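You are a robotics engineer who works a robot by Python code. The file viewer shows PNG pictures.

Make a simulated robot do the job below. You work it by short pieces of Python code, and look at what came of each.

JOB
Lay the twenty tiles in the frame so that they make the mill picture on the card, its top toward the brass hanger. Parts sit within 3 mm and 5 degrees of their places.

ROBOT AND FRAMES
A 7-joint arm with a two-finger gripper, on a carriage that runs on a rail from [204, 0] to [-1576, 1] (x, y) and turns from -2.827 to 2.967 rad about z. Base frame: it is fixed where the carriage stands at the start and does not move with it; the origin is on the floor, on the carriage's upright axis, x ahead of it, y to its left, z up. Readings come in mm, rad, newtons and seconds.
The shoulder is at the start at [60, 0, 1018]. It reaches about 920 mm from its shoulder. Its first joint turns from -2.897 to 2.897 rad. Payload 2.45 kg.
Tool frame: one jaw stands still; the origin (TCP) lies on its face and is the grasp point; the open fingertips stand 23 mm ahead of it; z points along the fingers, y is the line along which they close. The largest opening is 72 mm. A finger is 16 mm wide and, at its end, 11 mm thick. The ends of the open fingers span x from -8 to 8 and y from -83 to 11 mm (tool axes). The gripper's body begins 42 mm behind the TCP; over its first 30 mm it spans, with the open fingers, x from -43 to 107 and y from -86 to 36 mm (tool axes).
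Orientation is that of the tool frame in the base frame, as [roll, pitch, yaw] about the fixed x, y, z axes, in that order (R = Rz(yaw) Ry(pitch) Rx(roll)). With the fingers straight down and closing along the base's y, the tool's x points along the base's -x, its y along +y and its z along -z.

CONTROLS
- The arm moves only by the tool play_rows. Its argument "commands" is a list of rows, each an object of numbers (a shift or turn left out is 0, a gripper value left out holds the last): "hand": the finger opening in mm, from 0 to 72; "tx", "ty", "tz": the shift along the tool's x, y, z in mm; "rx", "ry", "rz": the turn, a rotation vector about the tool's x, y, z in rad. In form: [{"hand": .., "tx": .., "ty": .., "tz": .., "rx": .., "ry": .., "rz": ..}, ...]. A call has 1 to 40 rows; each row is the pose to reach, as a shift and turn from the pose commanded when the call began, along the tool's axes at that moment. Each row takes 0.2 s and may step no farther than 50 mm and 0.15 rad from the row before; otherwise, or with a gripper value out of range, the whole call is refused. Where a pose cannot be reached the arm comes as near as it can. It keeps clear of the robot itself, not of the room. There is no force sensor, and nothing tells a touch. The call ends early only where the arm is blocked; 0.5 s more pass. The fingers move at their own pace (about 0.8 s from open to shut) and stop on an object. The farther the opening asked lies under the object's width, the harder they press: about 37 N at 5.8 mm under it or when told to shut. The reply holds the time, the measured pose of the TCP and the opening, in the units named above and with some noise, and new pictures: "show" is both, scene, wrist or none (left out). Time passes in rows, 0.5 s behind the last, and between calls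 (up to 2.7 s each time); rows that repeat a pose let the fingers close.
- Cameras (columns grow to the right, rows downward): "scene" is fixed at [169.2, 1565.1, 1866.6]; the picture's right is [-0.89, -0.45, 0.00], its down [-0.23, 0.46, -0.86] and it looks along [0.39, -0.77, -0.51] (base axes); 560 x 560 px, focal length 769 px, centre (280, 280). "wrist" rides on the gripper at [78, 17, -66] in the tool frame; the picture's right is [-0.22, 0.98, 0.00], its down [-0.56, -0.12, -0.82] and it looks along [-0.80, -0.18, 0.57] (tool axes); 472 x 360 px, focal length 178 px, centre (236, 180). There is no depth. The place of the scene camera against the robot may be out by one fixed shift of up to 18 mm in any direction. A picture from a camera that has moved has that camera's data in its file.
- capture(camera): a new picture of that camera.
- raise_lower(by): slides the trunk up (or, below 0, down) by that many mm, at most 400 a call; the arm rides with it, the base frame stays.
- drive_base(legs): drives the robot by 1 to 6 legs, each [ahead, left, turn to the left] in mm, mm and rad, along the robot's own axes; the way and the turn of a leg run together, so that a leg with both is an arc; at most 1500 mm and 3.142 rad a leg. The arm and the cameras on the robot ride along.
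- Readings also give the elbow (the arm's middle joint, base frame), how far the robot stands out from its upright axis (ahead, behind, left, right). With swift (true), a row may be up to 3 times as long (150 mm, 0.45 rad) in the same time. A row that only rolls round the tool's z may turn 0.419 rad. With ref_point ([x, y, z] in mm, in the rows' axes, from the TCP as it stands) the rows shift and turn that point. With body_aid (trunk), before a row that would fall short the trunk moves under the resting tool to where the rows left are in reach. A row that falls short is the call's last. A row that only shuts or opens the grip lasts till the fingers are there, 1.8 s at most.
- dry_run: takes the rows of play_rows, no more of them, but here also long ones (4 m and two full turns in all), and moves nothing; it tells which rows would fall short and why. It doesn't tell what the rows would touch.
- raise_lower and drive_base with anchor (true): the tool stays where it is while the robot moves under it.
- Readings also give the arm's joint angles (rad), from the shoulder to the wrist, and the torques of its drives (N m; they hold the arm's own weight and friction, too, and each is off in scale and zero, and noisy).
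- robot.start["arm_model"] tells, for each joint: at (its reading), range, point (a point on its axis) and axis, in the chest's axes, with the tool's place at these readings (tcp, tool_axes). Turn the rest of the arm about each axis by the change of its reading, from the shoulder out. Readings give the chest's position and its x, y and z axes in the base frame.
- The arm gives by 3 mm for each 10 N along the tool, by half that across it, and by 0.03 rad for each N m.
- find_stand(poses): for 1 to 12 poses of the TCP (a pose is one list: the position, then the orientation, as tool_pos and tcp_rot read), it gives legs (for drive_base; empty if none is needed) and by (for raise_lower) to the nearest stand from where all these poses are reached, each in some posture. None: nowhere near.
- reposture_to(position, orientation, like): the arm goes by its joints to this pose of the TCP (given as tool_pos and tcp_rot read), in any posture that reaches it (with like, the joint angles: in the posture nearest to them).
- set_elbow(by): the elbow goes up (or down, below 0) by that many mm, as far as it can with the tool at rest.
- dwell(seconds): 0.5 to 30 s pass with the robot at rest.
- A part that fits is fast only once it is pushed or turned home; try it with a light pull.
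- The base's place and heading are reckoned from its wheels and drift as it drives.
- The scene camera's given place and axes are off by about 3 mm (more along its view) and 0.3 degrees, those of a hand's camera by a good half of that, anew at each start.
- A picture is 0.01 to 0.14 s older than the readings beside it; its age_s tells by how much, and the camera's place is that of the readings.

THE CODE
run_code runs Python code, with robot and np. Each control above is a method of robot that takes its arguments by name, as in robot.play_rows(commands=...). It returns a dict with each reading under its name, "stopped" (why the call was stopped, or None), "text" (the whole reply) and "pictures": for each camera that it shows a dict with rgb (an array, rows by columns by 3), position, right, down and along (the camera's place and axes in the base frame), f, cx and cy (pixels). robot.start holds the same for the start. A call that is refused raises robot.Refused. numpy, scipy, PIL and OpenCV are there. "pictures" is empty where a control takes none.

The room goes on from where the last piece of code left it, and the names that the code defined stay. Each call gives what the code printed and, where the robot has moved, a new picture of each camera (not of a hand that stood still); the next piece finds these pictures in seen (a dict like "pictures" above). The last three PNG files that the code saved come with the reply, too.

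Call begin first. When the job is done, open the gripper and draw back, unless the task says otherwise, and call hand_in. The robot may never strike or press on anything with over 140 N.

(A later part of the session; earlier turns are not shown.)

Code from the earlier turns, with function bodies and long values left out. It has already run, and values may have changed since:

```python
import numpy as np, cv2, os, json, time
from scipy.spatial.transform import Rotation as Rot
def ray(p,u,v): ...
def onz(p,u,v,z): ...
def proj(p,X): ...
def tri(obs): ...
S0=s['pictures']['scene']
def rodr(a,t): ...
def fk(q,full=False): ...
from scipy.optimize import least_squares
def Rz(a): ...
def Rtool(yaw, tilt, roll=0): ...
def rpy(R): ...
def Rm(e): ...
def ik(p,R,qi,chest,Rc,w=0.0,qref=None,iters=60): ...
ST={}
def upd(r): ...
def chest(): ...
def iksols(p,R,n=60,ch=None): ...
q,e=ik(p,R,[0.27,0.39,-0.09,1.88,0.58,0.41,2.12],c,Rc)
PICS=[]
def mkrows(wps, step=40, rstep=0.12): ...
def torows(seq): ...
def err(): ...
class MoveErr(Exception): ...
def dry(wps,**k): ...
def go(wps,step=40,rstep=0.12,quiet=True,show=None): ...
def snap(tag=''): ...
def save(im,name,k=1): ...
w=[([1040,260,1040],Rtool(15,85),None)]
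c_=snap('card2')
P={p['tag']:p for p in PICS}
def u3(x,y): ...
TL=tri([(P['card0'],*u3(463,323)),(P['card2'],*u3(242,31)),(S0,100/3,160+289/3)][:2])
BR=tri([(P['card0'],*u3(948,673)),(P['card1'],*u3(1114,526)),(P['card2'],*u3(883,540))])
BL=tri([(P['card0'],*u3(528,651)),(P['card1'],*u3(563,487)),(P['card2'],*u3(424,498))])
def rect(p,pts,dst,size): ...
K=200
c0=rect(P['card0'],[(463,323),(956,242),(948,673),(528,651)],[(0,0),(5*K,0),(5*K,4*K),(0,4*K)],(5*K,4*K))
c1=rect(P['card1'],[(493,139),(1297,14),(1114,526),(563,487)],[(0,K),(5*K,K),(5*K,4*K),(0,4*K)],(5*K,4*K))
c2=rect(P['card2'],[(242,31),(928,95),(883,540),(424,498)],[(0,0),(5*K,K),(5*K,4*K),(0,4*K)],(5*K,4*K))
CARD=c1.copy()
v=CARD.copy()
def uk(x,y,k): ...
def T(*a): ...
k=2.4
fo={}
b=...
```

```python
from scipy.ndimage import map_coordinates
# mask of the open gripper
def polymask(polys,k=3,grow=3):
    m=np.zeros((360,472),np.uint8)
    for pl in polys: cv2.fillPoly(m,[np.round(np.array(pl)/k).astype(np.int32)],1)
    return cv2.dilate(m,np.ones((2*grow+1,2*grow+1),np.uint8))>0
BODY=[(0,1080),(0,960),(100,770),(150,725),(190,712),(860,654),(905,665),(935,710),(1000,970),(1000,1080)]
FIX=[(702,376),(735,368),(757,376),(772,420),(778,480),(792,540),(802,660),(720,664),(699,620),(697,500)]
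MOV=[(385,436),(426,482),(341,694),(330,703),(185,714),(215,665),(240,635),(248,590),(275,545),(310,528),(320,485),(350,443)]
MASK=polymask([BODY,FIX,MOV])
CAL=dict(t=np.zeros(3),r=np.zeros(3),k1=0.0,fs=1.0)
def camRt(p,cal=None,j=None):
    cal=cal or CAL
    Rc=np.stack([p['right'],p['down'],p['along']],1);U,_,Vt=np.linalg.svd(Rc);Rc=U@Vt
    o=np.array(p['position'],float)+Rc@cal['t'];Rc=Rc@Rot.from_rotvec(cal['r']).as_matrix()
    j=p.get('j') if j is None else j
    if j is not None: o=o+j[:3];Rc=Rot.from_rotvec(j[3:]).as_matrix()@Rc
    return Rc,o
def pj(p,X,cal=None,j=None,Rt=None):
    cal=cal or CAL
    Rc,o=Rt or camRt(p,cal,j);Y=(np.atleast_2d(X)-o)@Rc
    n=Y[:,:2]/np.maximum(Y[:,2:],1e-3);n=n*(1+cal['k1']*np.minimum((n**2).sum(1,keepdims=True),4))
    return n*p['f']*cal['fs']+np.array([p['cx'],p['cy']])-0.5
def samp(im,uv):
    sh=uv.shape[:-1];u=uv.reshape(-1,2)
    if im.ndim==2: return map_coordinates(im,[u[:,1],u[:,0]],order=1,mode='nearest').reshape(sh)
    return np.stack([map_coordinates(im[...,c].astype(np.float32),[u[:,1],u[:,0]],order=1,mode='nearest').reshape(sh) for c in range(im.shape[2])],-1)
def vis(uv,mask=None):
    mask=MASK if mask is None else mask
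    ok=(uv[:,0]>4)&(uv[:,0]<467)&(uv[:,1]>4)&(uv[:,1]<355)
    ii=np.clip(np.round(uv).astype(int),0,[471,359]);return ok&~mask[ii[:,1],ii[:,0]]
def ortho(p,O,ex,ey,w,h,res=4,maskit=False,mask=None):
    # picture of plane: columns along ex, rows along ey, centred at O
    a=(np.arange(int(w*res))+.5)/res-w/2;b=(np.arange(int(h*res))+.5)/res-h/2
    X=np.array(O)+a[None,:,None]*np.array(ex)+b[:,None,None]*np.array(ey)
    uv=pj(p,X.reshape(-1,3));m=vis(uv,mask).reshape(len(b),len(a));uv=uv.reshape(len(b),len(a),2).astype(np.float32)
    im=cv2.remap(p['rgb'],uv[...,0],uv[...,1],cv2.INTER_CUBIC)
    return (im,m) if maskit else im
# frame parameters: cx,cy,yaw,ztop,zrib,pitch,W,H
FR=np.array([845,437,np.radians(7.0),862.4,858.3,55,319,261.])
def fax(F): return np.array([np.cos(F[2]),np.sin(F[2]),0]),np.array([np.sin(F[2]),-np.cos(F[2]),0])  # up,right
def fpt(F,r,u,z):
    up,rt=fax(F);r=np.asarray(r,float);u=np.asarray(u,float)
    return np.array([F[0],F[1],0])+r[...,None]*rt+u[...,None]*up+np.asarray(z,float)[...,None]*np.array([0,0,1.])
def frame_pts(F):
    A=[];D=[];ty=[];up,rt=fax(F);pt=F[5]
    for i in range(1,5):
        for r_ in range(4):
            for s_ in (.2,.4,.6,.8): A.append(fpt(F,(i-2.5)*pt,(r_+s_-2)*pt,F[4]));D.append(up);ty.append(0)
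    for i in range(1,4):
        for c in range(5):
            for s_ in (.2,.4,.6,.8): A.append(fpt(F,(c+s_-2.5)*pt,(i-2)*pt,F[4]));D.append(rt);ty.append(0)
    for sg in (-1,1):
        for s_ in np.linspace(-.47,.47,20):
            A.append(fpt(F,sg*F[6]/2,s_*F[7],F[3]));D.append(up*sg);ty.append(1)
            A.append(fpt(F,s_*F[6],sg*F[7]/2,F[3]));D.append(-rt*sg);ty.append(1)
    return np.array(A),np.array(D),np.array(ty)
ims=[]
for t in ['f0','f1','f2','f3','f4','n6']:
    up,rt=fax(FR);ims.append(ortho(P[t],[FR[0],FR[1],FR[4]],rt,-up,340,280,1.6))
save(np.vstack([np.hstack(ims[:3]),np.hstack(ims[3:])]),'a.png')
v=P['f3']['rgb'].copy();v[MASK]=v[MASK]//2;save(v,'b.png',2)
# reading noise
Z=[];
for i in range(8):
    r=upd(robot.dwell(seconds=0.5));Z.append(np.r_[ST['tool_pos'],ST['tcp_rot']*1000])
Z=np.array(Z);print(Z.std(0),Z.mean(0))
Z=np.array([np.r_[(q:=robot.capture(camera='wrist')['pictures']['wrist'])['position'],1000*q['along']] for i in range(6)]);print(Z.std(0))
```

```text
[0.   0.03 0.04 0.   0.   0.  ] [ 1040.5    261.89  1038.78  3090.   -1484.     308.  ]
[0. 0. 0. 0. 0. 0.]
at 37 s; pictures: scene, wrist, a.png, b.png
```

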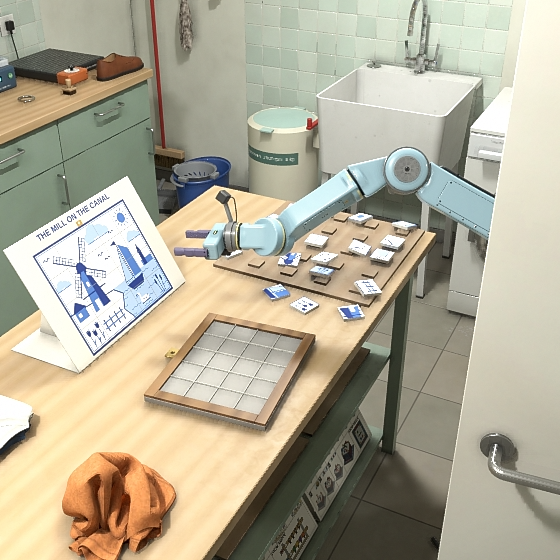

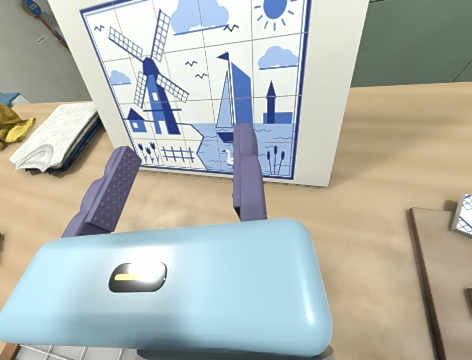

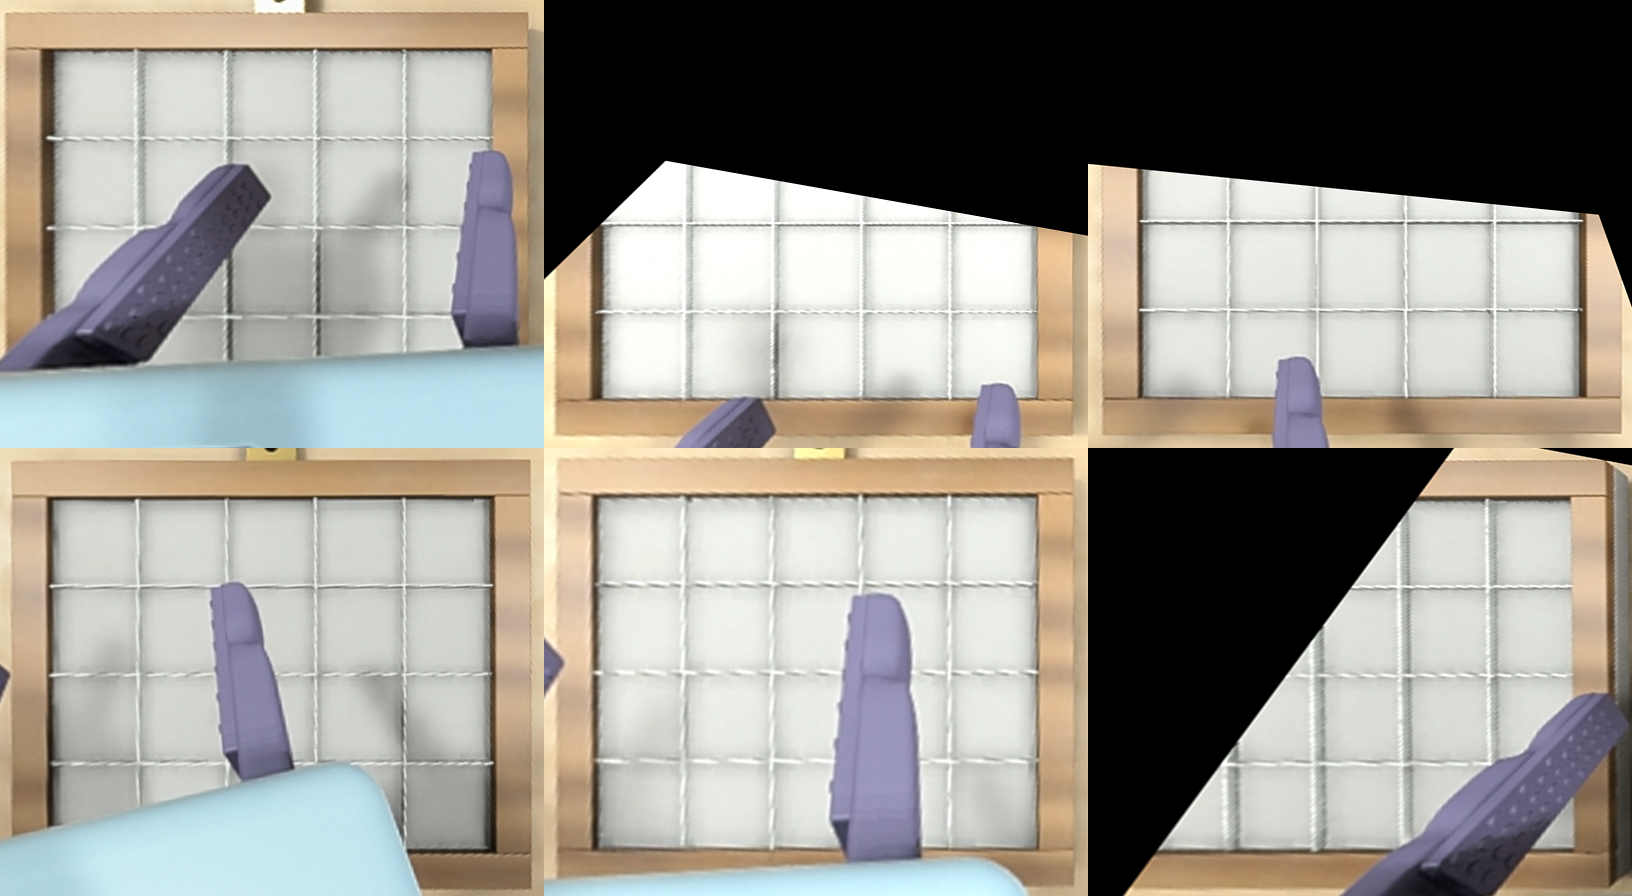

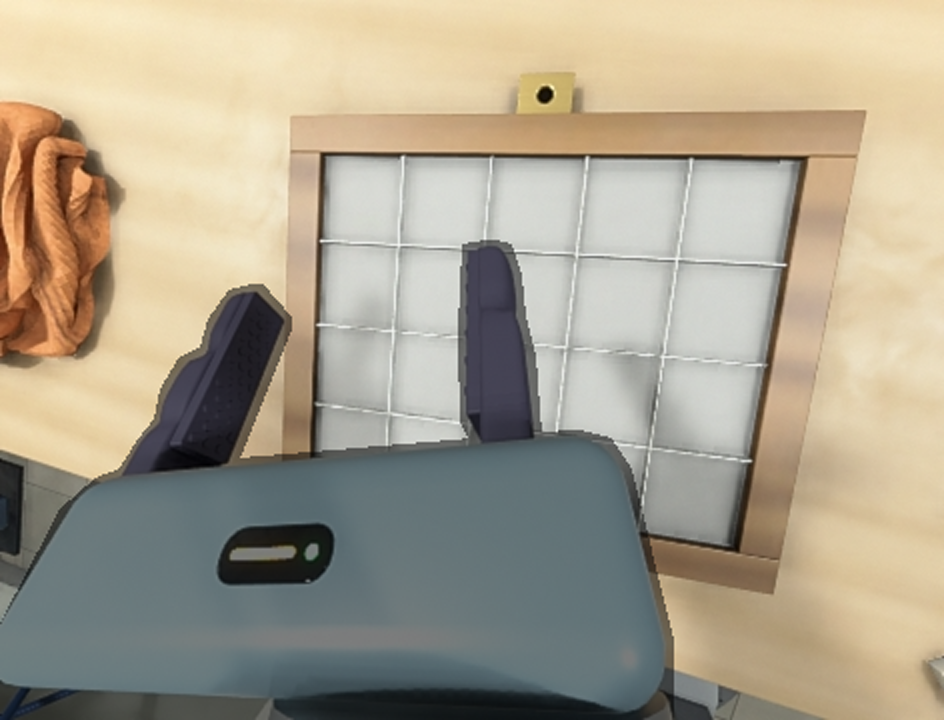

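```python
def measure(p,A,D,ty,rngpx=3.0,mask=None):
    im=p['rgb'].astype(np.float32);uv=pj(p,A);t=pj(p,A+D*0.5)-uv;t/=np.linalg.norm(t,axis=1)[:,None];n=np.stack([-t[:,1],t[:,0]],1)
    ok=vis(uv+n*rngpx,mask)&vis(uv-n*rngpx,mask)&vis(uv+t*3,mask)&vis(uv-t*3,mask)
    ss=np.arange(-rngpx-1,rngpx+1.01,0.125);tt=np.arange(-3,3.1,1)
    G=uv[:,None,None,:]+ss[None,:,None,None]*n[:,None,None,:]+tt[None,None,:,None]*t[:,None,None,:]
    pr=samp(im,G).mean(2)
    g=pr.mean(-1)
    rid=g[:,8:-8]-0.25*(g[:,:-16]+g[:,16:])
    ed=np.linalg.norm(pr[:,12:-4]-pr[:,4:-12],axis=-1)
    sc=np.where(ty[:,None]==0,rid,ed)
    from scipy.ndimage import gaussian_filter1d
    sc=gaussian_filter1d(sc,2,axis=1)
    i=sc.argmax(1);off=ss[8:-8][i];ok&=(i>0)&(i<sc.shape[1]-1)
    ok&=np.where(ty==0,sc.max(1)-np.median(sc,1)>8,sc.max(1)>10)
    return np.where(ok)[0],(uv+off[:,None]*n)[ok],n[ok]
FT=['f0','f1','f2','f3','f4','n5','n6','b3','n0']
def frameBA(tags,iters=3,sj=(0.3,0.001)):
    global FR
    for it in range(iters):
        A,D,ty=frame_pts(FR);M=[measure(P[t],A,D,ty,3 if it==0 else 2) for t in tags]
        x0=np.r_[FR,CAL['t'],CAL['r'],np.concatenate([P[t].get('j',np.zeros(6)) for t in tags])]
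        def f(x,det=False):
            A,_,_=frame_pts(x[:8]);cal=dict(CAL,t=x[8:11],r=x[11:14]);res=[]
            for k_,(t,(i,m,n)) in enumerate(zip(tags,M)):
                res.append(((pj(P[t],A[i],cal,x[14+6*k_:20+6*k_])-m)*n).sum(1)/0.3)
            if det:return res
            J=x[14:].reshape(-1,6)
            return np.r_[np.concatenate(res),x[8:11]/1.5,x[11:14]/0.003,(J[:,:3]/sj[0]).ravel(),(J[:,3:]/sj[1]).ravel()]
        o=least_squares(f,x0,loss='soft_l1',x_scale='jac');x=o.x;FR=x[:8].copy();CAL['t']=x[8:11].copy();CAL['r']=x[11:14].copy()
        for k_,t in enumerate(tags):P[t]['j']=x[14+6*k_:20+6*k_].copy()
    print('FR',FR,np.degrees(FR[2]),'cal',CAL['t'],np.degrees(CAL['r']))
    for t,rr in zip(tags,f(x,True)):print(t,len(rr),round(float(np.median(abs(rr))*0.3),2),P[t]['j'][:3],np.degrees(P[t]['j'][3:]))
frameBA(FT)
```

```text
FR [841.07 435.34   0.12 864.67 862.04  54.75 315.51 261.09] 6.699405112583078 cal [0.01 3.94 1.02] [ 0.11 -0.07  0.36]
f0 127 0.12 [ 0.06  0.38 -0.41] [-0.04 -0.    0.02]
f1 95 0.12 [-1.28  0.53  0.5 ] [ 0.09 -0.    0.03]
f2 107 0.12 [-0.74 -0.   -0.16] [-0.03  0.06 -0.01]
f3 147 0.12 [ 0.94 -1.38  0.5 ] [ 0.02 -0.07  0.01]
f4 153 0.13 [-0.44 -0.32 -0.02] [-0.07  0.01  0.05]
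n5 29 0.12 [ 0.09  2.12 -0.21] [ 0.01 -0.02 -0.06]
n6 93 0.01 [ 0.5  -0.71  0.27] [ 0.11  0.36 -0.12]
b3 33 0.03 [ 0.11 -0.28 -0.2 ] [-0.03  0.   -0.04]
n0 34 0.12 [0.03 0.27 0.03] [-0.01 -0.08 -0.01]
at 37 s; pictures: none, as the robot has not moved
```

```python
go([([900,260,1050],Rtool(15,60),None)],quiet=False)
cs=[([860,340,930],10,35),([800,330,920],30,20),([780,340,930],60,10),([770,350,950],97,10),([760,420,930],97,25),([770,400,980],140,0),([740,330,960],187,0),([760,300,1000],230,5),([760,360,980],120,10),([800,440,930],60,40),([860,440,920],30,45),([830,430,1000],45,55)]
CT=[]
for i,(p,y,t) in enumerate(cs):
    w=[(p,Rtool(y,t),None)];d=dry(w)['text']
    if 'every row' not in d: print(i,d);continue
    go(w,quiet=False);q=snap('c%d'%i);P[q['tag']]=q;CT.append(q['tag'])
ims=[P[t]['rgb'][:250] for t in CT]
while len(ims)%3:ims.append(ims[0]*0)
save(np.vstack([np.hstack(ims[i:i+3]) for i in range(0,len(ims),3)]),'a.png')
```

```text
at [ 900.4  260.7 1047.4] err [ 0.4  0.7 -2.6] [ 0.01 -0.1   0.1 ] w 72.3 q [-0.2   0.64  0.34  1.68  1.   -0.41  2.31] ch 1017.6
at [861.3 340.5 930.2] err [1.3 0.5 0.2] [ 0.05 -0.12  0.16] w 72.3 q [-0.36  0.85  0.36  1.47  2.15 -0.59  1.44] ch 1018.4
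at [799.7 331.1 920.5] err [-0.3  1.1  0.5] [-0.09 -0.12 -0.03] w 72.3 q [-0.13  0.87  0.69  1.56  2.4  -0.77  0.92] ch 1018.4
at [781.  340.9 930.2] err [1.  0.9 0.2] [0.1  0.11 0.24] w 72.3 q [-0.05  0.99  0.94  1.45  2.6  -1.13  0.39] ch 1018.4
at [769.4 348.6 949.9] err [-0.6 -1.4 -0.1] [0.08 0.04 0.06] w 72.3 q [ 0.    1.08  1.14  1.38  2.63 -1.35 -0.15] ch 1018.4
at [758.8 420.9 930.7] err [-1.2  0.9  0.7] [-0.1  -0.3  -0.02] w 72.3 q [-0.03  1.2   1.23  1.36  2.52 -1.11 -0.2 ] ch 1017.5
at [770.  400.8 980. ] err [0.  0.8 0. ] [0.08 0.23 0.09] w 72.3 q [-0.2   1.15  1.23  1.1   2.66 -1.79 -0.69] ch 1017.4
at [739.3 329.3 959.5] err [-0.7 -0.7 -0.5] [0.03 0.   0.02] w 72.3 q [ 0.06  1.24  1.48  1.47  2.49 -1.83 -1.29] ch 1017.7
at [760.  300.2 999.3] err [ 0.   0.2 -0.7] [-0.06  0.17  0.16] w 72.3 q [ 0.07  1.29  1.63  1.35  2.65 -2.2  -1.92] ch 1019.1
at [759.  360.7 979.7] err [-1.   0.7 -0.3] [ 0.17 -0.01 -0.15] w 72.3 q [-0.02  1.11  1.26  1.3   2.7  -1.56 -0.46] ch 1018.3
at [800.  439.7 929.8] err [ 0.  -0.3 -0.2] [-0.34  0.11 -0.01] w 72.3 q [-0.13  1.01  0.86  1.49  2.11 -0.42  0.5 ] ch 1016.9
at [859.4 440.5 920.5] err [-0.6  0.5  0.5] [ 0.23 -0.11 -0.17] w 72.3 q [-0.57  0.93  0.15  1.37  1.93 -0.22  1.34] ch 1016.9
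at [830.3 431.5 999. ] err [ 0.3  1.5 -1. ] [-0.05  0.02  0.01] w 72.3 q [-0.83  0.76 -0.34  1.57  1.93  0.39  1.06] ch 1016.9
at 61 s; pictures: scene, wrist, a.png
```

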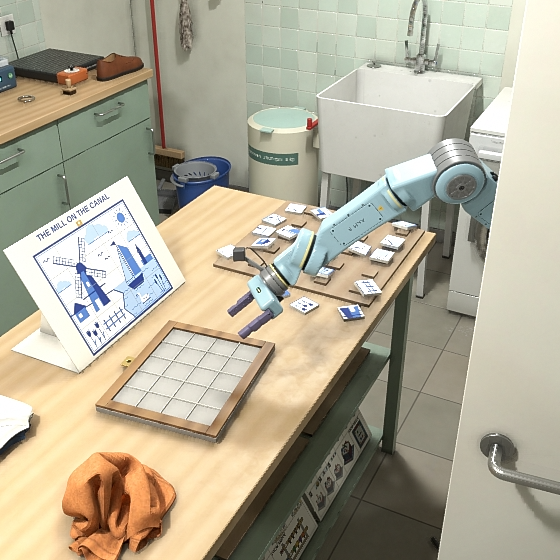

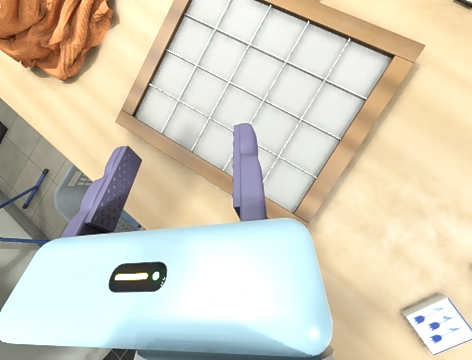

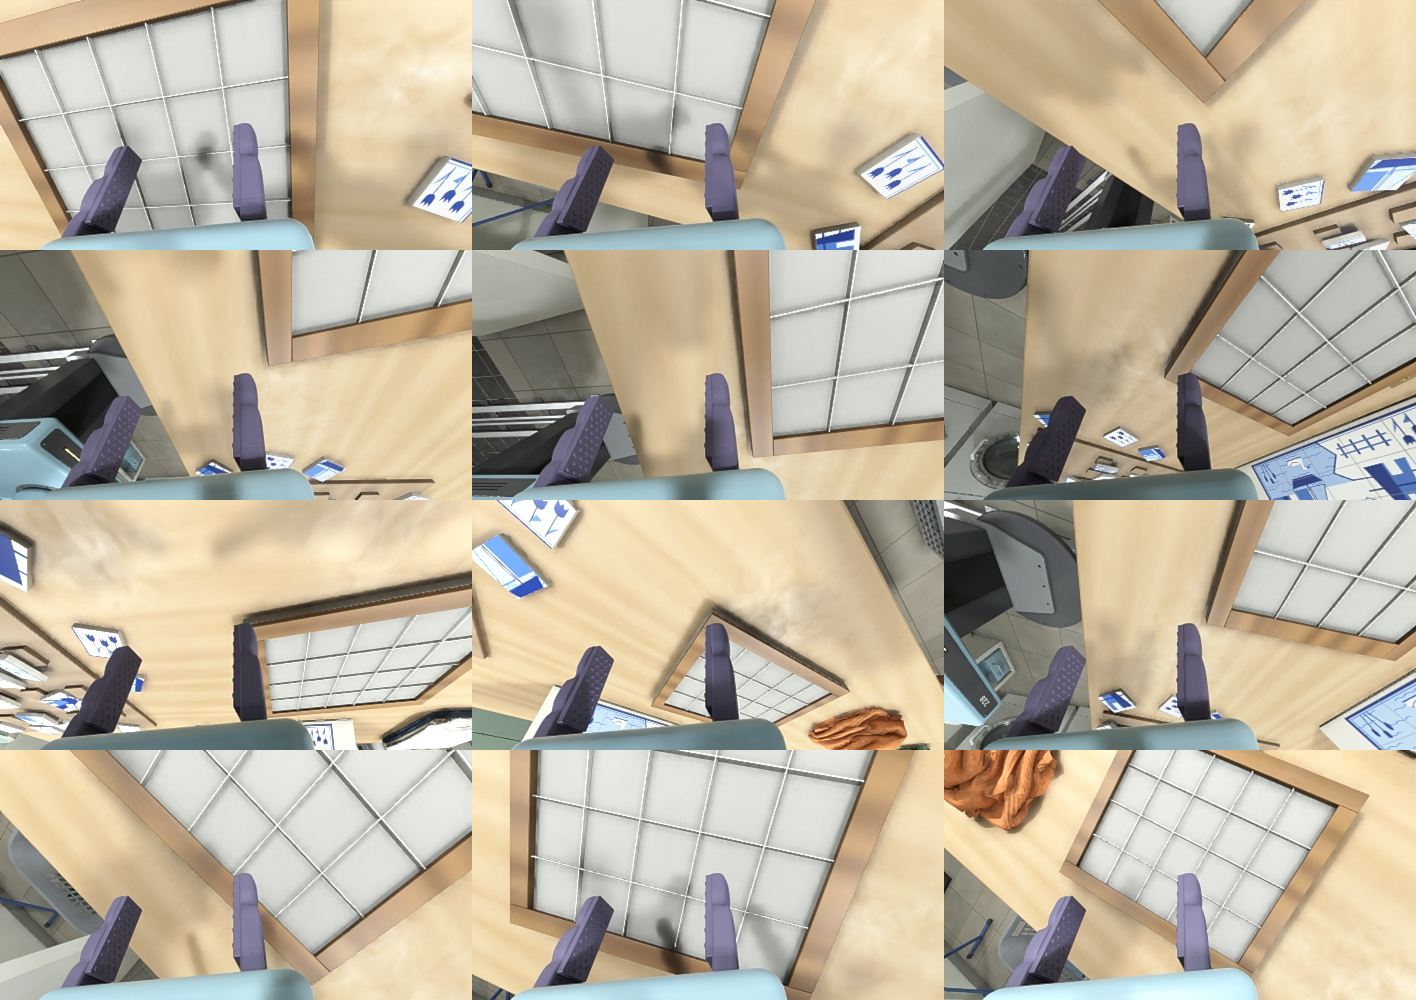

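```python
ims=[]
for t in ['f4']+CT[:11]:
    im=ortho(P[t],[860,470,863],[0,-1,0],[-1,0,0],480,400,0.95).copy()
    cs_=fpt(FR,np.array([-1,1,1,-1])*FR[6]/2,np.array([1,1,-1,-1])*FR[7]/2,np.ones(4)*863)
    uv=np.stack([(470-cs_[:,1]+240)*0.95,(860-cs_[:,0]+200)*0.95],1)
    cv2.polylines(im,[uv.astype(np.int32)],True,(255,0,0),1);cv2.putText(im,t,(5,25),0,.8,(255,0,0),2);ims.append(im)
save(np.vstack([np.hstack(ims[i:i+3]) for i in range(0,12,3)]),'a.png')
S1=seen['scene']
save(np.hstack([S0['rgb'][280:460,80:340],S1['rgb'][280:460,80:340]]),'b.png',3)
print(ST['r']['text'])
```

```text
taken
at 61 s; pictures: a.png, b.png
```

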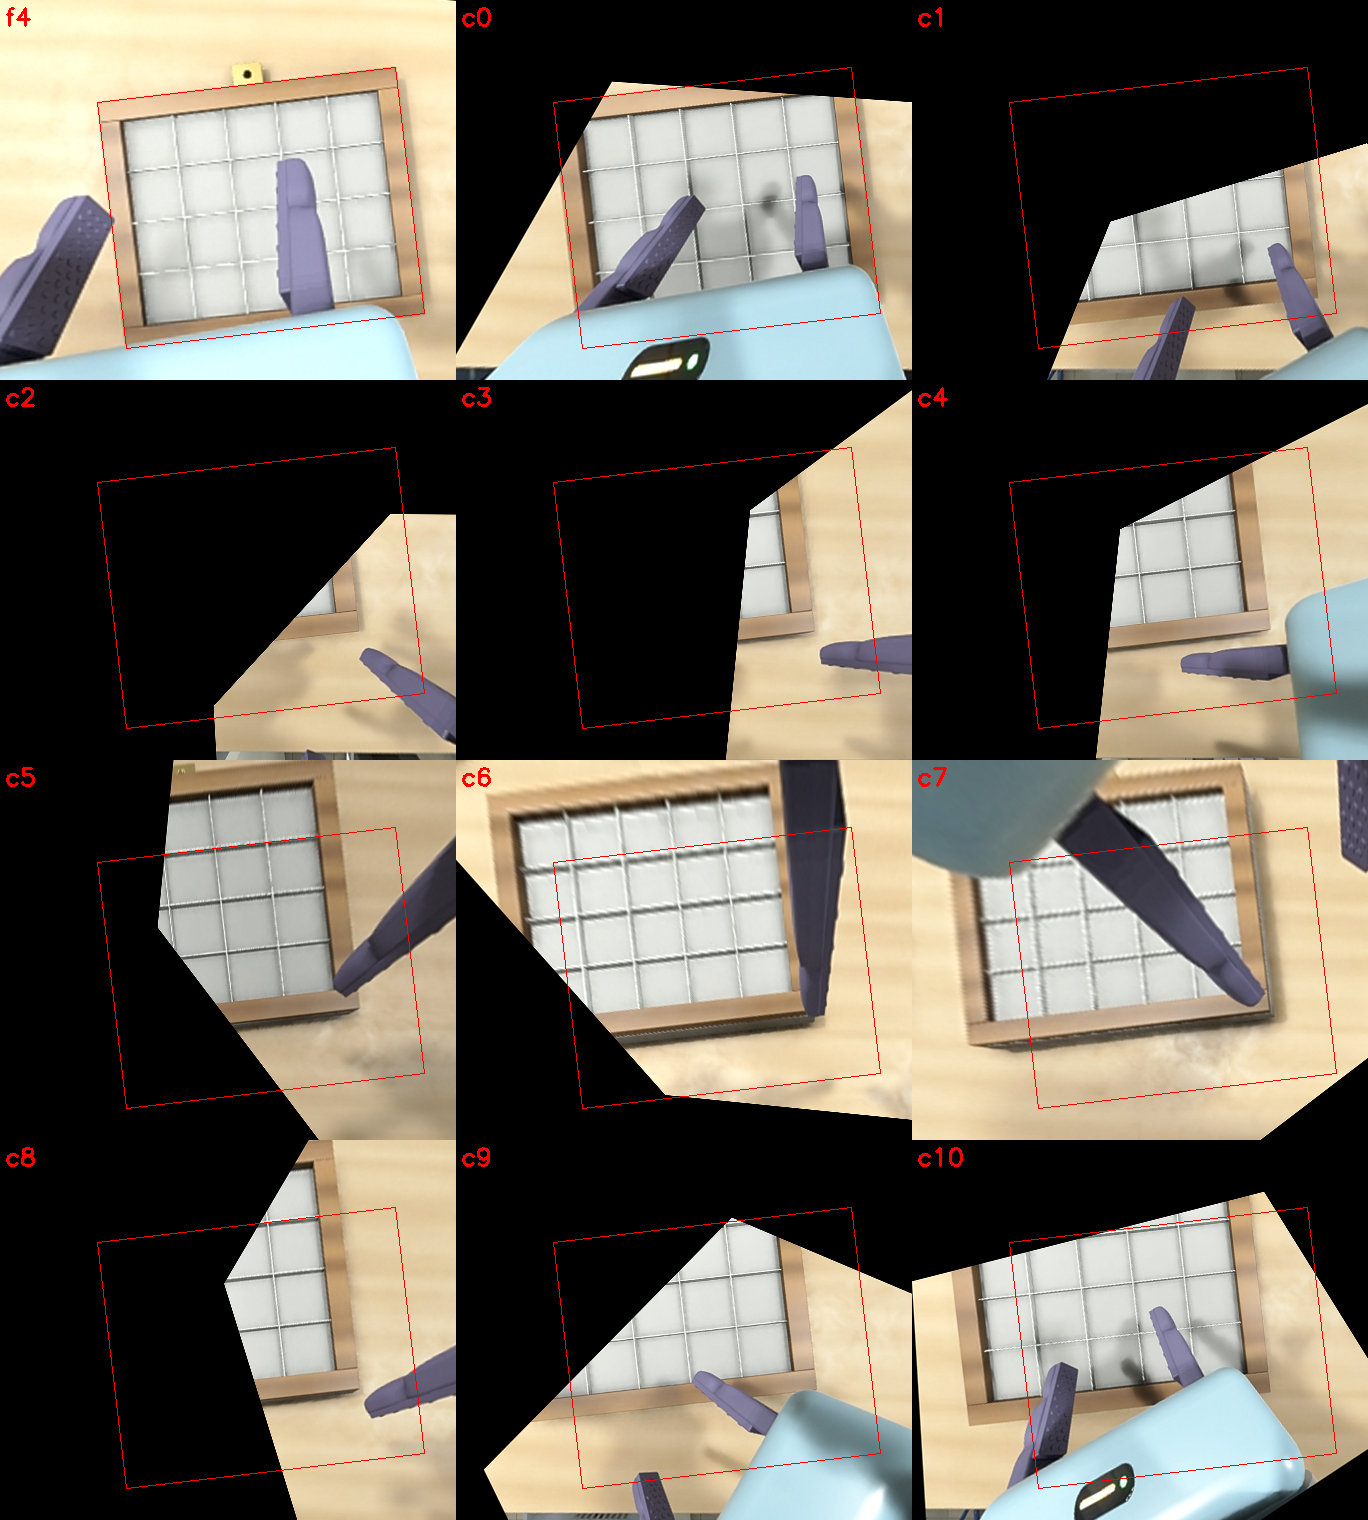

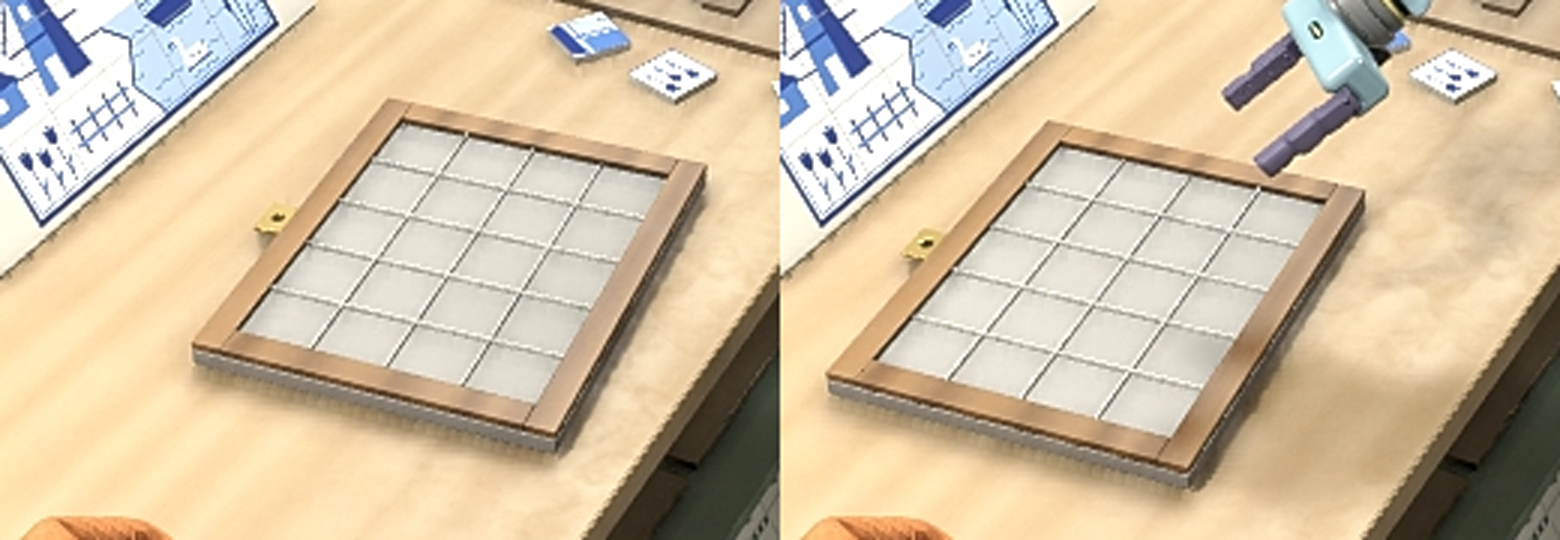

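```python
FR0=FR.copy()
FRS={0:FR0.copy(),1:FR0.copy()};FRS[1][:2]+=[65,70]
def frameBA2(groups,iters=3,sj=(0.6,0.0015),r0=4):
    tags=[(g,t) for g in groups for t in groups[g]]
    for it in range(iters):
        M=[]
        for g,t in tags:
            A,D,ty=frame_pts(FRS[g]);M.append(measure(P[t],A,D,ty,r0 if it==0 else 2))
        x0=np.r_[FRS[0],FRS[1][:3],CAL['t'],CAL['r'],np.concatenate([P[t].get('j',np.zeros(6)) for g,t in tags])]
        def f(x,det=False):
            As={0:frame_pts(x[:8])[0],1:frame_pts(np.r_[x[8:11],x[3:8]])[0]};cal=dict(CAL,t=x[11:14],r=x[14:17]);res=[]
            for k_,((g,t),(i,m,n)) in enumerate(zip(tags,M)):
                res.append(((pj(P[t],As[g][i],cal,x[17+6*k_:23+6*k_])-m)*n).sum(1)/0.4)
            if det:return res
            J=x[17:].reshape(-1,6);rr=np.concatenate(res);rr=np.sign(rr)*np.sqrt(2*(np.sqrt(1+rr**2)-1)+1e-12)
            return np.r_[rr,x[11:14]/1.5,x[14:17]/0.003,(J[:,:3]/sj[0]).ravel(),(J[:,3:]/sj[1]).ravel()]
        o=least_squares(f,x0,x_scale='jac',max_nfev=12);x=o.x;FRS[0]=x[:8].copy();FRS[1]=np.r_[x[8:11],x[3:8]];CAL['t']=x[11:14].copy();CAL['r']=x[14:17].copy()
        for k_,(g,t) in enumerate(tags):P[t]['j']=x[17+6*k_:23+6*k_].copy()
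    print('FR',FRS,np.degrees([FRS[0][2],FRS[1][2]]),'cal',CAL['t'],np.degrees(CAL['r']))
    for (g,t),rr in zip(tags,f(x,True)):print(t,len(rr),round(float(np.median(abs(rr))*0.4),2),P[t]['j'][:3],np.degrees(P[t]['j'][3:]),'cmd-read',P[t]['cp']-P[t]['tp'])
for t in P: P[t].pop('j',None)
CAL['t']*=0;CAL['r']*=0
# coarse new pose from c11 corners
q=P['c11']
for nm,uv in dict(TR=(425,46),BR=(306,222),BL=(116,121)).items(): print(nm,onz(q,*uv,862.5),fo[nm][0],onz(q,*uv,862.5)-fo[nm][0])
```

```text
TR [1061.19  366.49  862.5 ] [993.85 295.53 863.15] [67.34 70.96 -0.65]
BR [820.63 341.43 862.5 ] [735.02 262.86 862.49] [85.62 78.57  0.01]
BL [764.38 649.71 862.5 ] [696.52 579.72 861.11] [67.86 69.99  1.39]
at 61 s; pictures: none, as the robot has not moved
```

```python
FRS[0]=np.array([845,437,np.radians(7.0),862.4,859,55,319,261.]);FRS[1]=FRS[0].copy();FRS[1][:2]+=[67.5,70.5]
GR={0:['f0','f1','f2','f3','f4','n5','n6','c0'],1:['c2','c3','c4','c5','c6','c7','c8','c9','c10','c11']}
t0=time.time();frameBA2(GR,4);print(time.time()-t0)
ims=[]
for g,t in [(0,'f3'),(0,'c0'),(0,'n6'),(1,'c4'),(1,'c5'),(1,'c6'),(1,'c9'),(1,'c10'),(1,'c11')]:
    v=cv2.resize(P[t]['rgb'][:250],None,fx=1.2,fy=1.2);A,D,ty=frame_pts(FRS[g])
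    for u in pj(P[t],A):
        if abs(u).max()<2000: cv2.circle(v,tuple(np.round((u+.5)*1.2-.5).astype(int).tolist()),1,(255,0,0),-1)
    ims.append(v)
save(np.vstack([np.hstack(ims[i:i+3]) for i in range(0,9,3)]),'a.png')
```

```text
FR {0: array([842.04, 436.  ,   0.12, 863.62, 861.15,  54.9 , 316.62, 262.02]), 1: array([908.72, 505.34,   0.11, 863.62, 861.15,  54.9 , 316.62, 262.02])} [6.79 6.54] cal [0.04 2.86 0.99] [ 0.09 -0.09  0.27]
f0 127 0.12 [ 0.31  0.65 -0.42] [-0.09 -0.02  0.02] cmd-read [-1.3  1.3 -1. ]
f1 95 0.12 [-1.08  0.72  0.69] [0.03 0.01 0.05] cmd-read [-0.5  0.6 -0.2]
f2 107 0.13 [-0.97  0.34 -0.11] [-0.05  0.07 -0.  ] cmd-read [-1.2  0.1 -1. ]
f3 147 0.13 [ 0.89 -0.93  0.33] [-0.01 -0.08  0.  ] cmd-read [-0.9  1.8  0.7]
f4 153 0.13 [-0.51 -0.15 -0.09] [-0.06 -0.    0.05] cmd-read [-0.4  0.4  1. ]
n5 29 0.12 [ 0.33  1.17 -0.19] [ 0.05 -0.04 -0.06] cmd-read [-1.4  0.7  0.7]
n6 93 0.12 [ 0.52 -1.22  0.27] [ 0.1   0.25 -0.14] cmd-read [-0.5  0.4  1.3]
c0 106 0.13 [ 0.5  -0.6   0.09] [-0.02 -0.07  0.08] cmd-read [-1.3 -0.5 -0.2]
c2 11 0.15 [ 0.46 -0.1  -0.06] [-0.   -0.03 -0.01] cmd-read [-1.  -0.9 -0.2]
c3 22 0.15 [ 0.82 -0.09  0.09] [-0.01 -0.03 -0.  ] cmd-read [0.6 1.4 0.1]
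c4 58 0.11 [-0.6  -0.29  1.2 ] [ 0.03 -0.02 -0.02] cmd-read [ 1.2 -0.9 -0.7]
c5 106 0.02 [-0.39 -0.34 -0.86] [0.07 0.12 0.02] cmd-read [ 0.  -0.8  0. ]
c6 156 0.12 [0.64 1.12 0.3 ] [0.1  0.01 0.05] cmd-read [0.7 0.7 0.5]
c7 116 0.13 [ 0.61 -0.18  0.06] [ 0.03 -0.04 -0.07] cmd-read [ 0.  -0.2  0.7]
c8 58 0.11 [-0.64  0.24 -0.95] [0.05 0.06 0.05] cmd-read [ 1.  -0.7  0.3]
c9 73 0.12 [-1.01  1.46 -0.17] [ 0.1   0.04 -0.01] cmd-read [0.  0.3 0.2]
c10 122 0.01 [ 0.4  -0.53 -0.9 ] [-0.    0.01  0.01] cmd-read [ 0.6 -0.5 -0.5]
c11 162 0.01 [-0.3  -1.29  0.7 ] [-0.03  0.11 -0.04] cmd-read [-0.3 -1.5  1. ]
51.12600231170654
at 61 s; pictures: a.png
```

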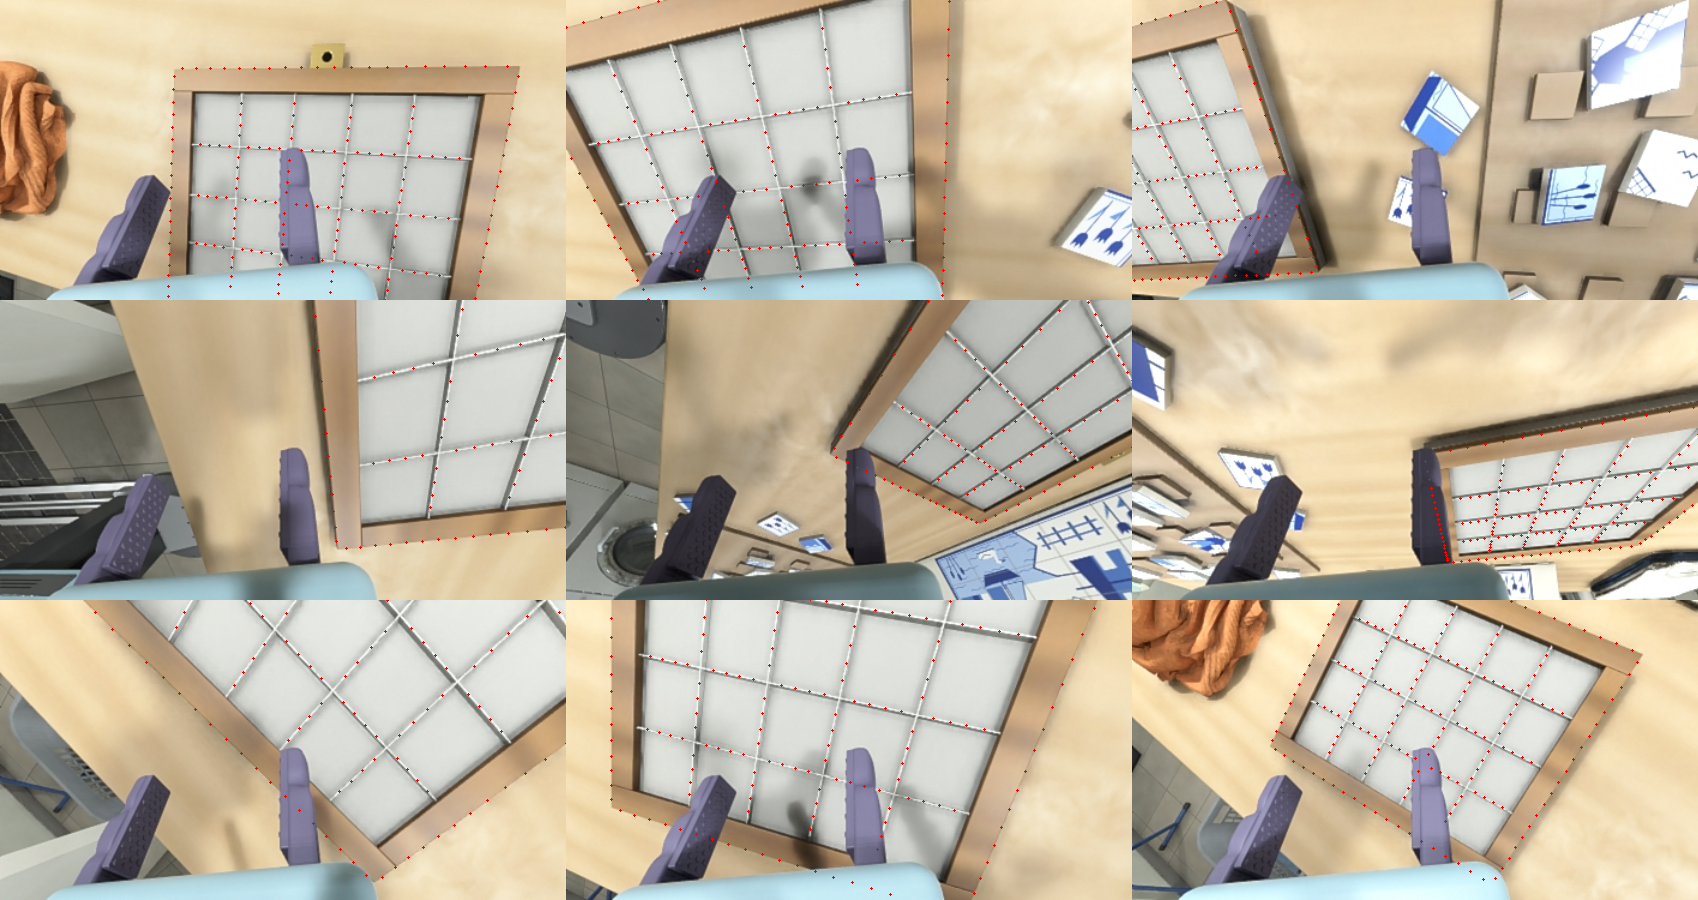

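```python
rows=[]
for g in GR:
  for t in GR[g]:
    p=P[t];Rc=np.stack([p['right'],p['down'],p['along']],1)
    loc=p['tR'].T@(p['position']-p['tp']);Rl=p['tR'].T@Rc
    rows.append(np.r_[loc,Rot.from_matrix(Rl).as_rotvec()])
rows=np.array(rows);print(rows.mean(0),rows.std(0)*[1,1,1,57,57,57])
CL=rows.mean(0)
for g in GR:
  for t in GR[g]:
    p=P[t];d=p['tp']+p['tR']@CL[:3]-p['position'];d2=p['cp']+p['cR']@CL[:3]-p['position']
    print(t,'j',p['j'][:3],'tool-cam',d,'cmd-cam',d2)
```

```text
[ 77.63  17.08 -65.65  -0.68  -0.85   1.64] [1.09 0.79 0.78 0.08 0.08 0.07]
f0 j [ 0.31  0.65 -0.42] tool-cam [ 1.78 -0.46  0.25] cmd-cam [ 0.68  0.68 -0.81]
f1 j [-1.08  0.72  0.69] tool-cam [-1.04  0.71 -0.25] cmd-cam [-1.37  1.68 -0.5 ]
f2 j [-0.97  0.34 -0.11] tool-cam [0.57 0.27 1.19] cmd-cam [-0.72  0.22  0.2 ]
f3 j [ 0.89 -0.93  0.33] tool-cam [ 0.33 -0.37 -0.95] cmd-cam [-0.62  1.52 -0.23]
f4 j [-0.51 -0.15 -0.09] tool-cam [-0.91 -1.11 -1.6 ] cmd-cam [-0.92 -0.88 -0.63]
n5 j [ 0.33  1.17 -0.19] tool-cam [ 0.95 -0.77  0.97] cmd-cam [-0.4  -0.15  1.64]
n6 j [ 0.52 -1.22  0.27] tool-cam [ 0.18 -0.52 -0.11] cmd-cam [-0.49 -0.41  1.2 ]
c0 j [ 0.5  -0.6   0.09] tool-cam [ 1.55 -0.52  1.05] cmd-cam [ 0.41 -1.01  0.8 ]
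c2 j [ 0.46 -0.1  -0.06] tool-cam [0.87 0.87 0.32] cmd-cam [-0.09 -0.1   0.13]
c3 j [ 0.82 -0.09  0.09] tool-cam [ 0.7  -2.05 -0.89] cmd-cam [ 1.32 -0.55 -0.87]
c4 j [-0.6  -0.29  1.2 ] tool-cam [-1.12 -1.47  1.99] cmd-cam [ 0.55 -2.52  1.3 ]
c5 j [-0.39 -0.34 -0.86] tool-cam [-0.32 -1.18 -0.27] cmd-cam [-0.49 -1.82 -0.55]
c6 j [0.64 1.12 0.3 ] tool-cam [-0.63  0.22 -0.04] cmd-cam [0.07 0.99 0.45]
c7 j [ 0.61 -0.18  0.06] tool-cam [ 0.72 -1.17 -0.92] cmd-cam [ 0.39 -1.28 -0.44]
c8 j [-0.64  0.24 -0.95] tool-cam [-1.18 -0.11 -0.98] cmd-cam [-0.34 -0.62 -0.87]
c9 j [-1.01  1.46 -0.17] tool-cam [-0.77  0.01  0.4 ] cmd-cam [-0.98 -0.28  0.69]
c10 j [ 0.4  -0.53 -0.9 ] tool-cam [-0.14 -0.9   0.2 ] cmd-cam [ 0.68 -0.95 -0.29]
c11 j [-0.3  -1.29  0.7 ] tool-cam [-0.12 -0.52 -1.04] cmd-cam [-0.46 -2.11 -0.05]
at 61 s; pictures: none, as the robot has not moved
```

```python
CLt=CL[:3].copy();CLR=Rot.from_rotvec(CL[3:]).as_matrix()
def fuse(p):
    if 'raw' not in p: p['raw']=(np.array(p['position']).copy(),np.stack([p['right'],p['down'],p['along']],1))
    o,Rc=p['raw'];U,_,Vt=np.linalg.svd(Rc);Rc=U@Vt
    Rt1=Rc@CLR.T;Rt=Rot.from_matrix([Rt1,p['tR'],p['cR']]).mean(weights=[1,1,0.12]).as_matrix()
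    t=(o-Rt@CLt+p['tp']+p['cp'])/3
    p['ft'],p['fR']=t,Rt
    Rc=Rt@CLR;p['position']=t+Rt@CLt;p['right'],p['down'],p['along']=Rc.T
    return p
for p in PICS: fuse(p);p.pop('j',None)
_snap=snap
def snap(tag=''):
    p=fuse(_snap(tag));P[tag]=p;return p
frameBA2(GR,2,sj=(0.4,0.001),r0=3)
def toolpts(p,X):
    j=p.pop('j',None);u=pj(p,p['ft']+np.atleast_2d(X)@p['fR'].T)
    if j is not None:p['j']=j
    return u
p=P['f1'];k=6;v=cv2.resize(p['rgb'][100:260,50:290],None,fx=k,fy=k,interpolation=cv2.INTER_CUBIC)
def ln(v,a,b,col=(255,0,0),off=(50,100)):
    a=(a-off+.5)*k-.5;b=(b-off+.5)*k-.5;cv2.line(v,tuple(np.round(a).astype(int).tolist()),tuple(np.round(b).astype(int).tolist()),col,1,cv2.LINE_AA)
for y0,y1 in [(0,11),(-72.3,-83.3)]:
    for a,b in [((8,y0,23),(-8,y0,23)),((8,y0,23),(8,y1,23)),((8,y0,23),(8,y0,-25)),((-8,y0,23),(-8,y0,-25)),((8,y1,23),(8,y1,0))]:
        u=toolpts(p,[a,b]);ln(v,u[0],u[1])
save(v,'a.png')
```

```text
FR {0: array([842.12, 435.77,   0.12, 863.28, 860.83,  54.86, 316.45, 261.9 ]), 1: array([908.85, 504.69,   0.11, 863.28, 860.83,  54.86, 316.45, 261.9 ])} [6.77 6.53] cal [0.31 2.6  1.34] [ 0.09 -0.09  0.28]
f0 127 0.12 [-0.22  0.61 -0.25] [-0.03 -0.01  0.03] cmd-read [-1.3  1.3 -1. ]
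f1 95 0.12 [-0.26  0.2   0.9 ] [ 0.05 -0.    0.05] cmd-read [-0.5  0.6 -0.2]
f2 107 0.13 [-0.82  0.08 -0.54] [-0.03  0.06  0.02] cmd-read [-1.2  0.1 -1. ]
f3 147 0.13 [ 0.88 -1.18  0.65] [-0.05 -0.1  -0.02] cmd-read [-0.9  1.8  0.7]
f4 153 0.13 [0.03 0.1  0.38] [-0.01 -0.04  0.03] cmd-read [-0.4  0.4  1. ]
n5 30 0.23 [ 0.25  0.93 -0.24] [ 0.02 -0.03 -0.05] cmd-read [-1.4  0.7  0.7]
n6 93 0.13 [ 0.37 -0.78 -0.06] [ 0.05  0.18 -0.15] cmd-read [-0.5  0.4  1.3]
c0 105 0.11 [-0.23  0.05 -0.4 ] [-0.   -0.01  0.06] cmd-read [-1.3 -0.5 -0.2]
c2 11 0.25 [ 0.17 -0.52  0.15] [-0.03 -0.01 -0.01] cmd-read [-1.  -0.9 -0.2]
c3 22 0.14 [0.28 0.28 0.32] [ 0.02 -0.03  0.01] cmd-read [0.6 1.4 0.1]
c4 58 0.12 [-0.33  0.26  0.24] [0.04 0.01 0.  ] cmd-read [ 1.2 -0.9 -0.7]
c5 106 0.02 [-0.17 -0.06 -0.54] [0.02 0.06 0.02] cmd-read [ 0.  -0.8  0. ]
c6 156 0.12 [0.55 0.35 0.14] [ 0.04 -0.01  0.04] cmd-read [0.7 0.7 0.5]
c7 116 0.12 [ 0.31 -0.18  0.1 ] [ 0.02 -0.02 -0.06] cmd-read [ 0.  -0.2  0.7]
c8 58 0.12 [-0.19  0.12 -0.4 ] [0.02 0.02 0.04] cmd-read [ 1.  -0.7  0.3]
c9 73 0.1 [-0.49  1.02 -0.45] [ 0.08  0.03 -0.01] cmd-read [0.  0.3 0.2]
c10 122 0.02 [ 0.18 -0.23 -0.83] [-0.    0.01  0.  ] cmd-read [ 0.6 -0.5 -0.5]
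c11 162 0.11 [-0.31 -1.04  0.83] [-0.03  0.06 -0.05] cmd-read [-0.3 -1.5  1. ]
at 61 s; pictures: a.png
```

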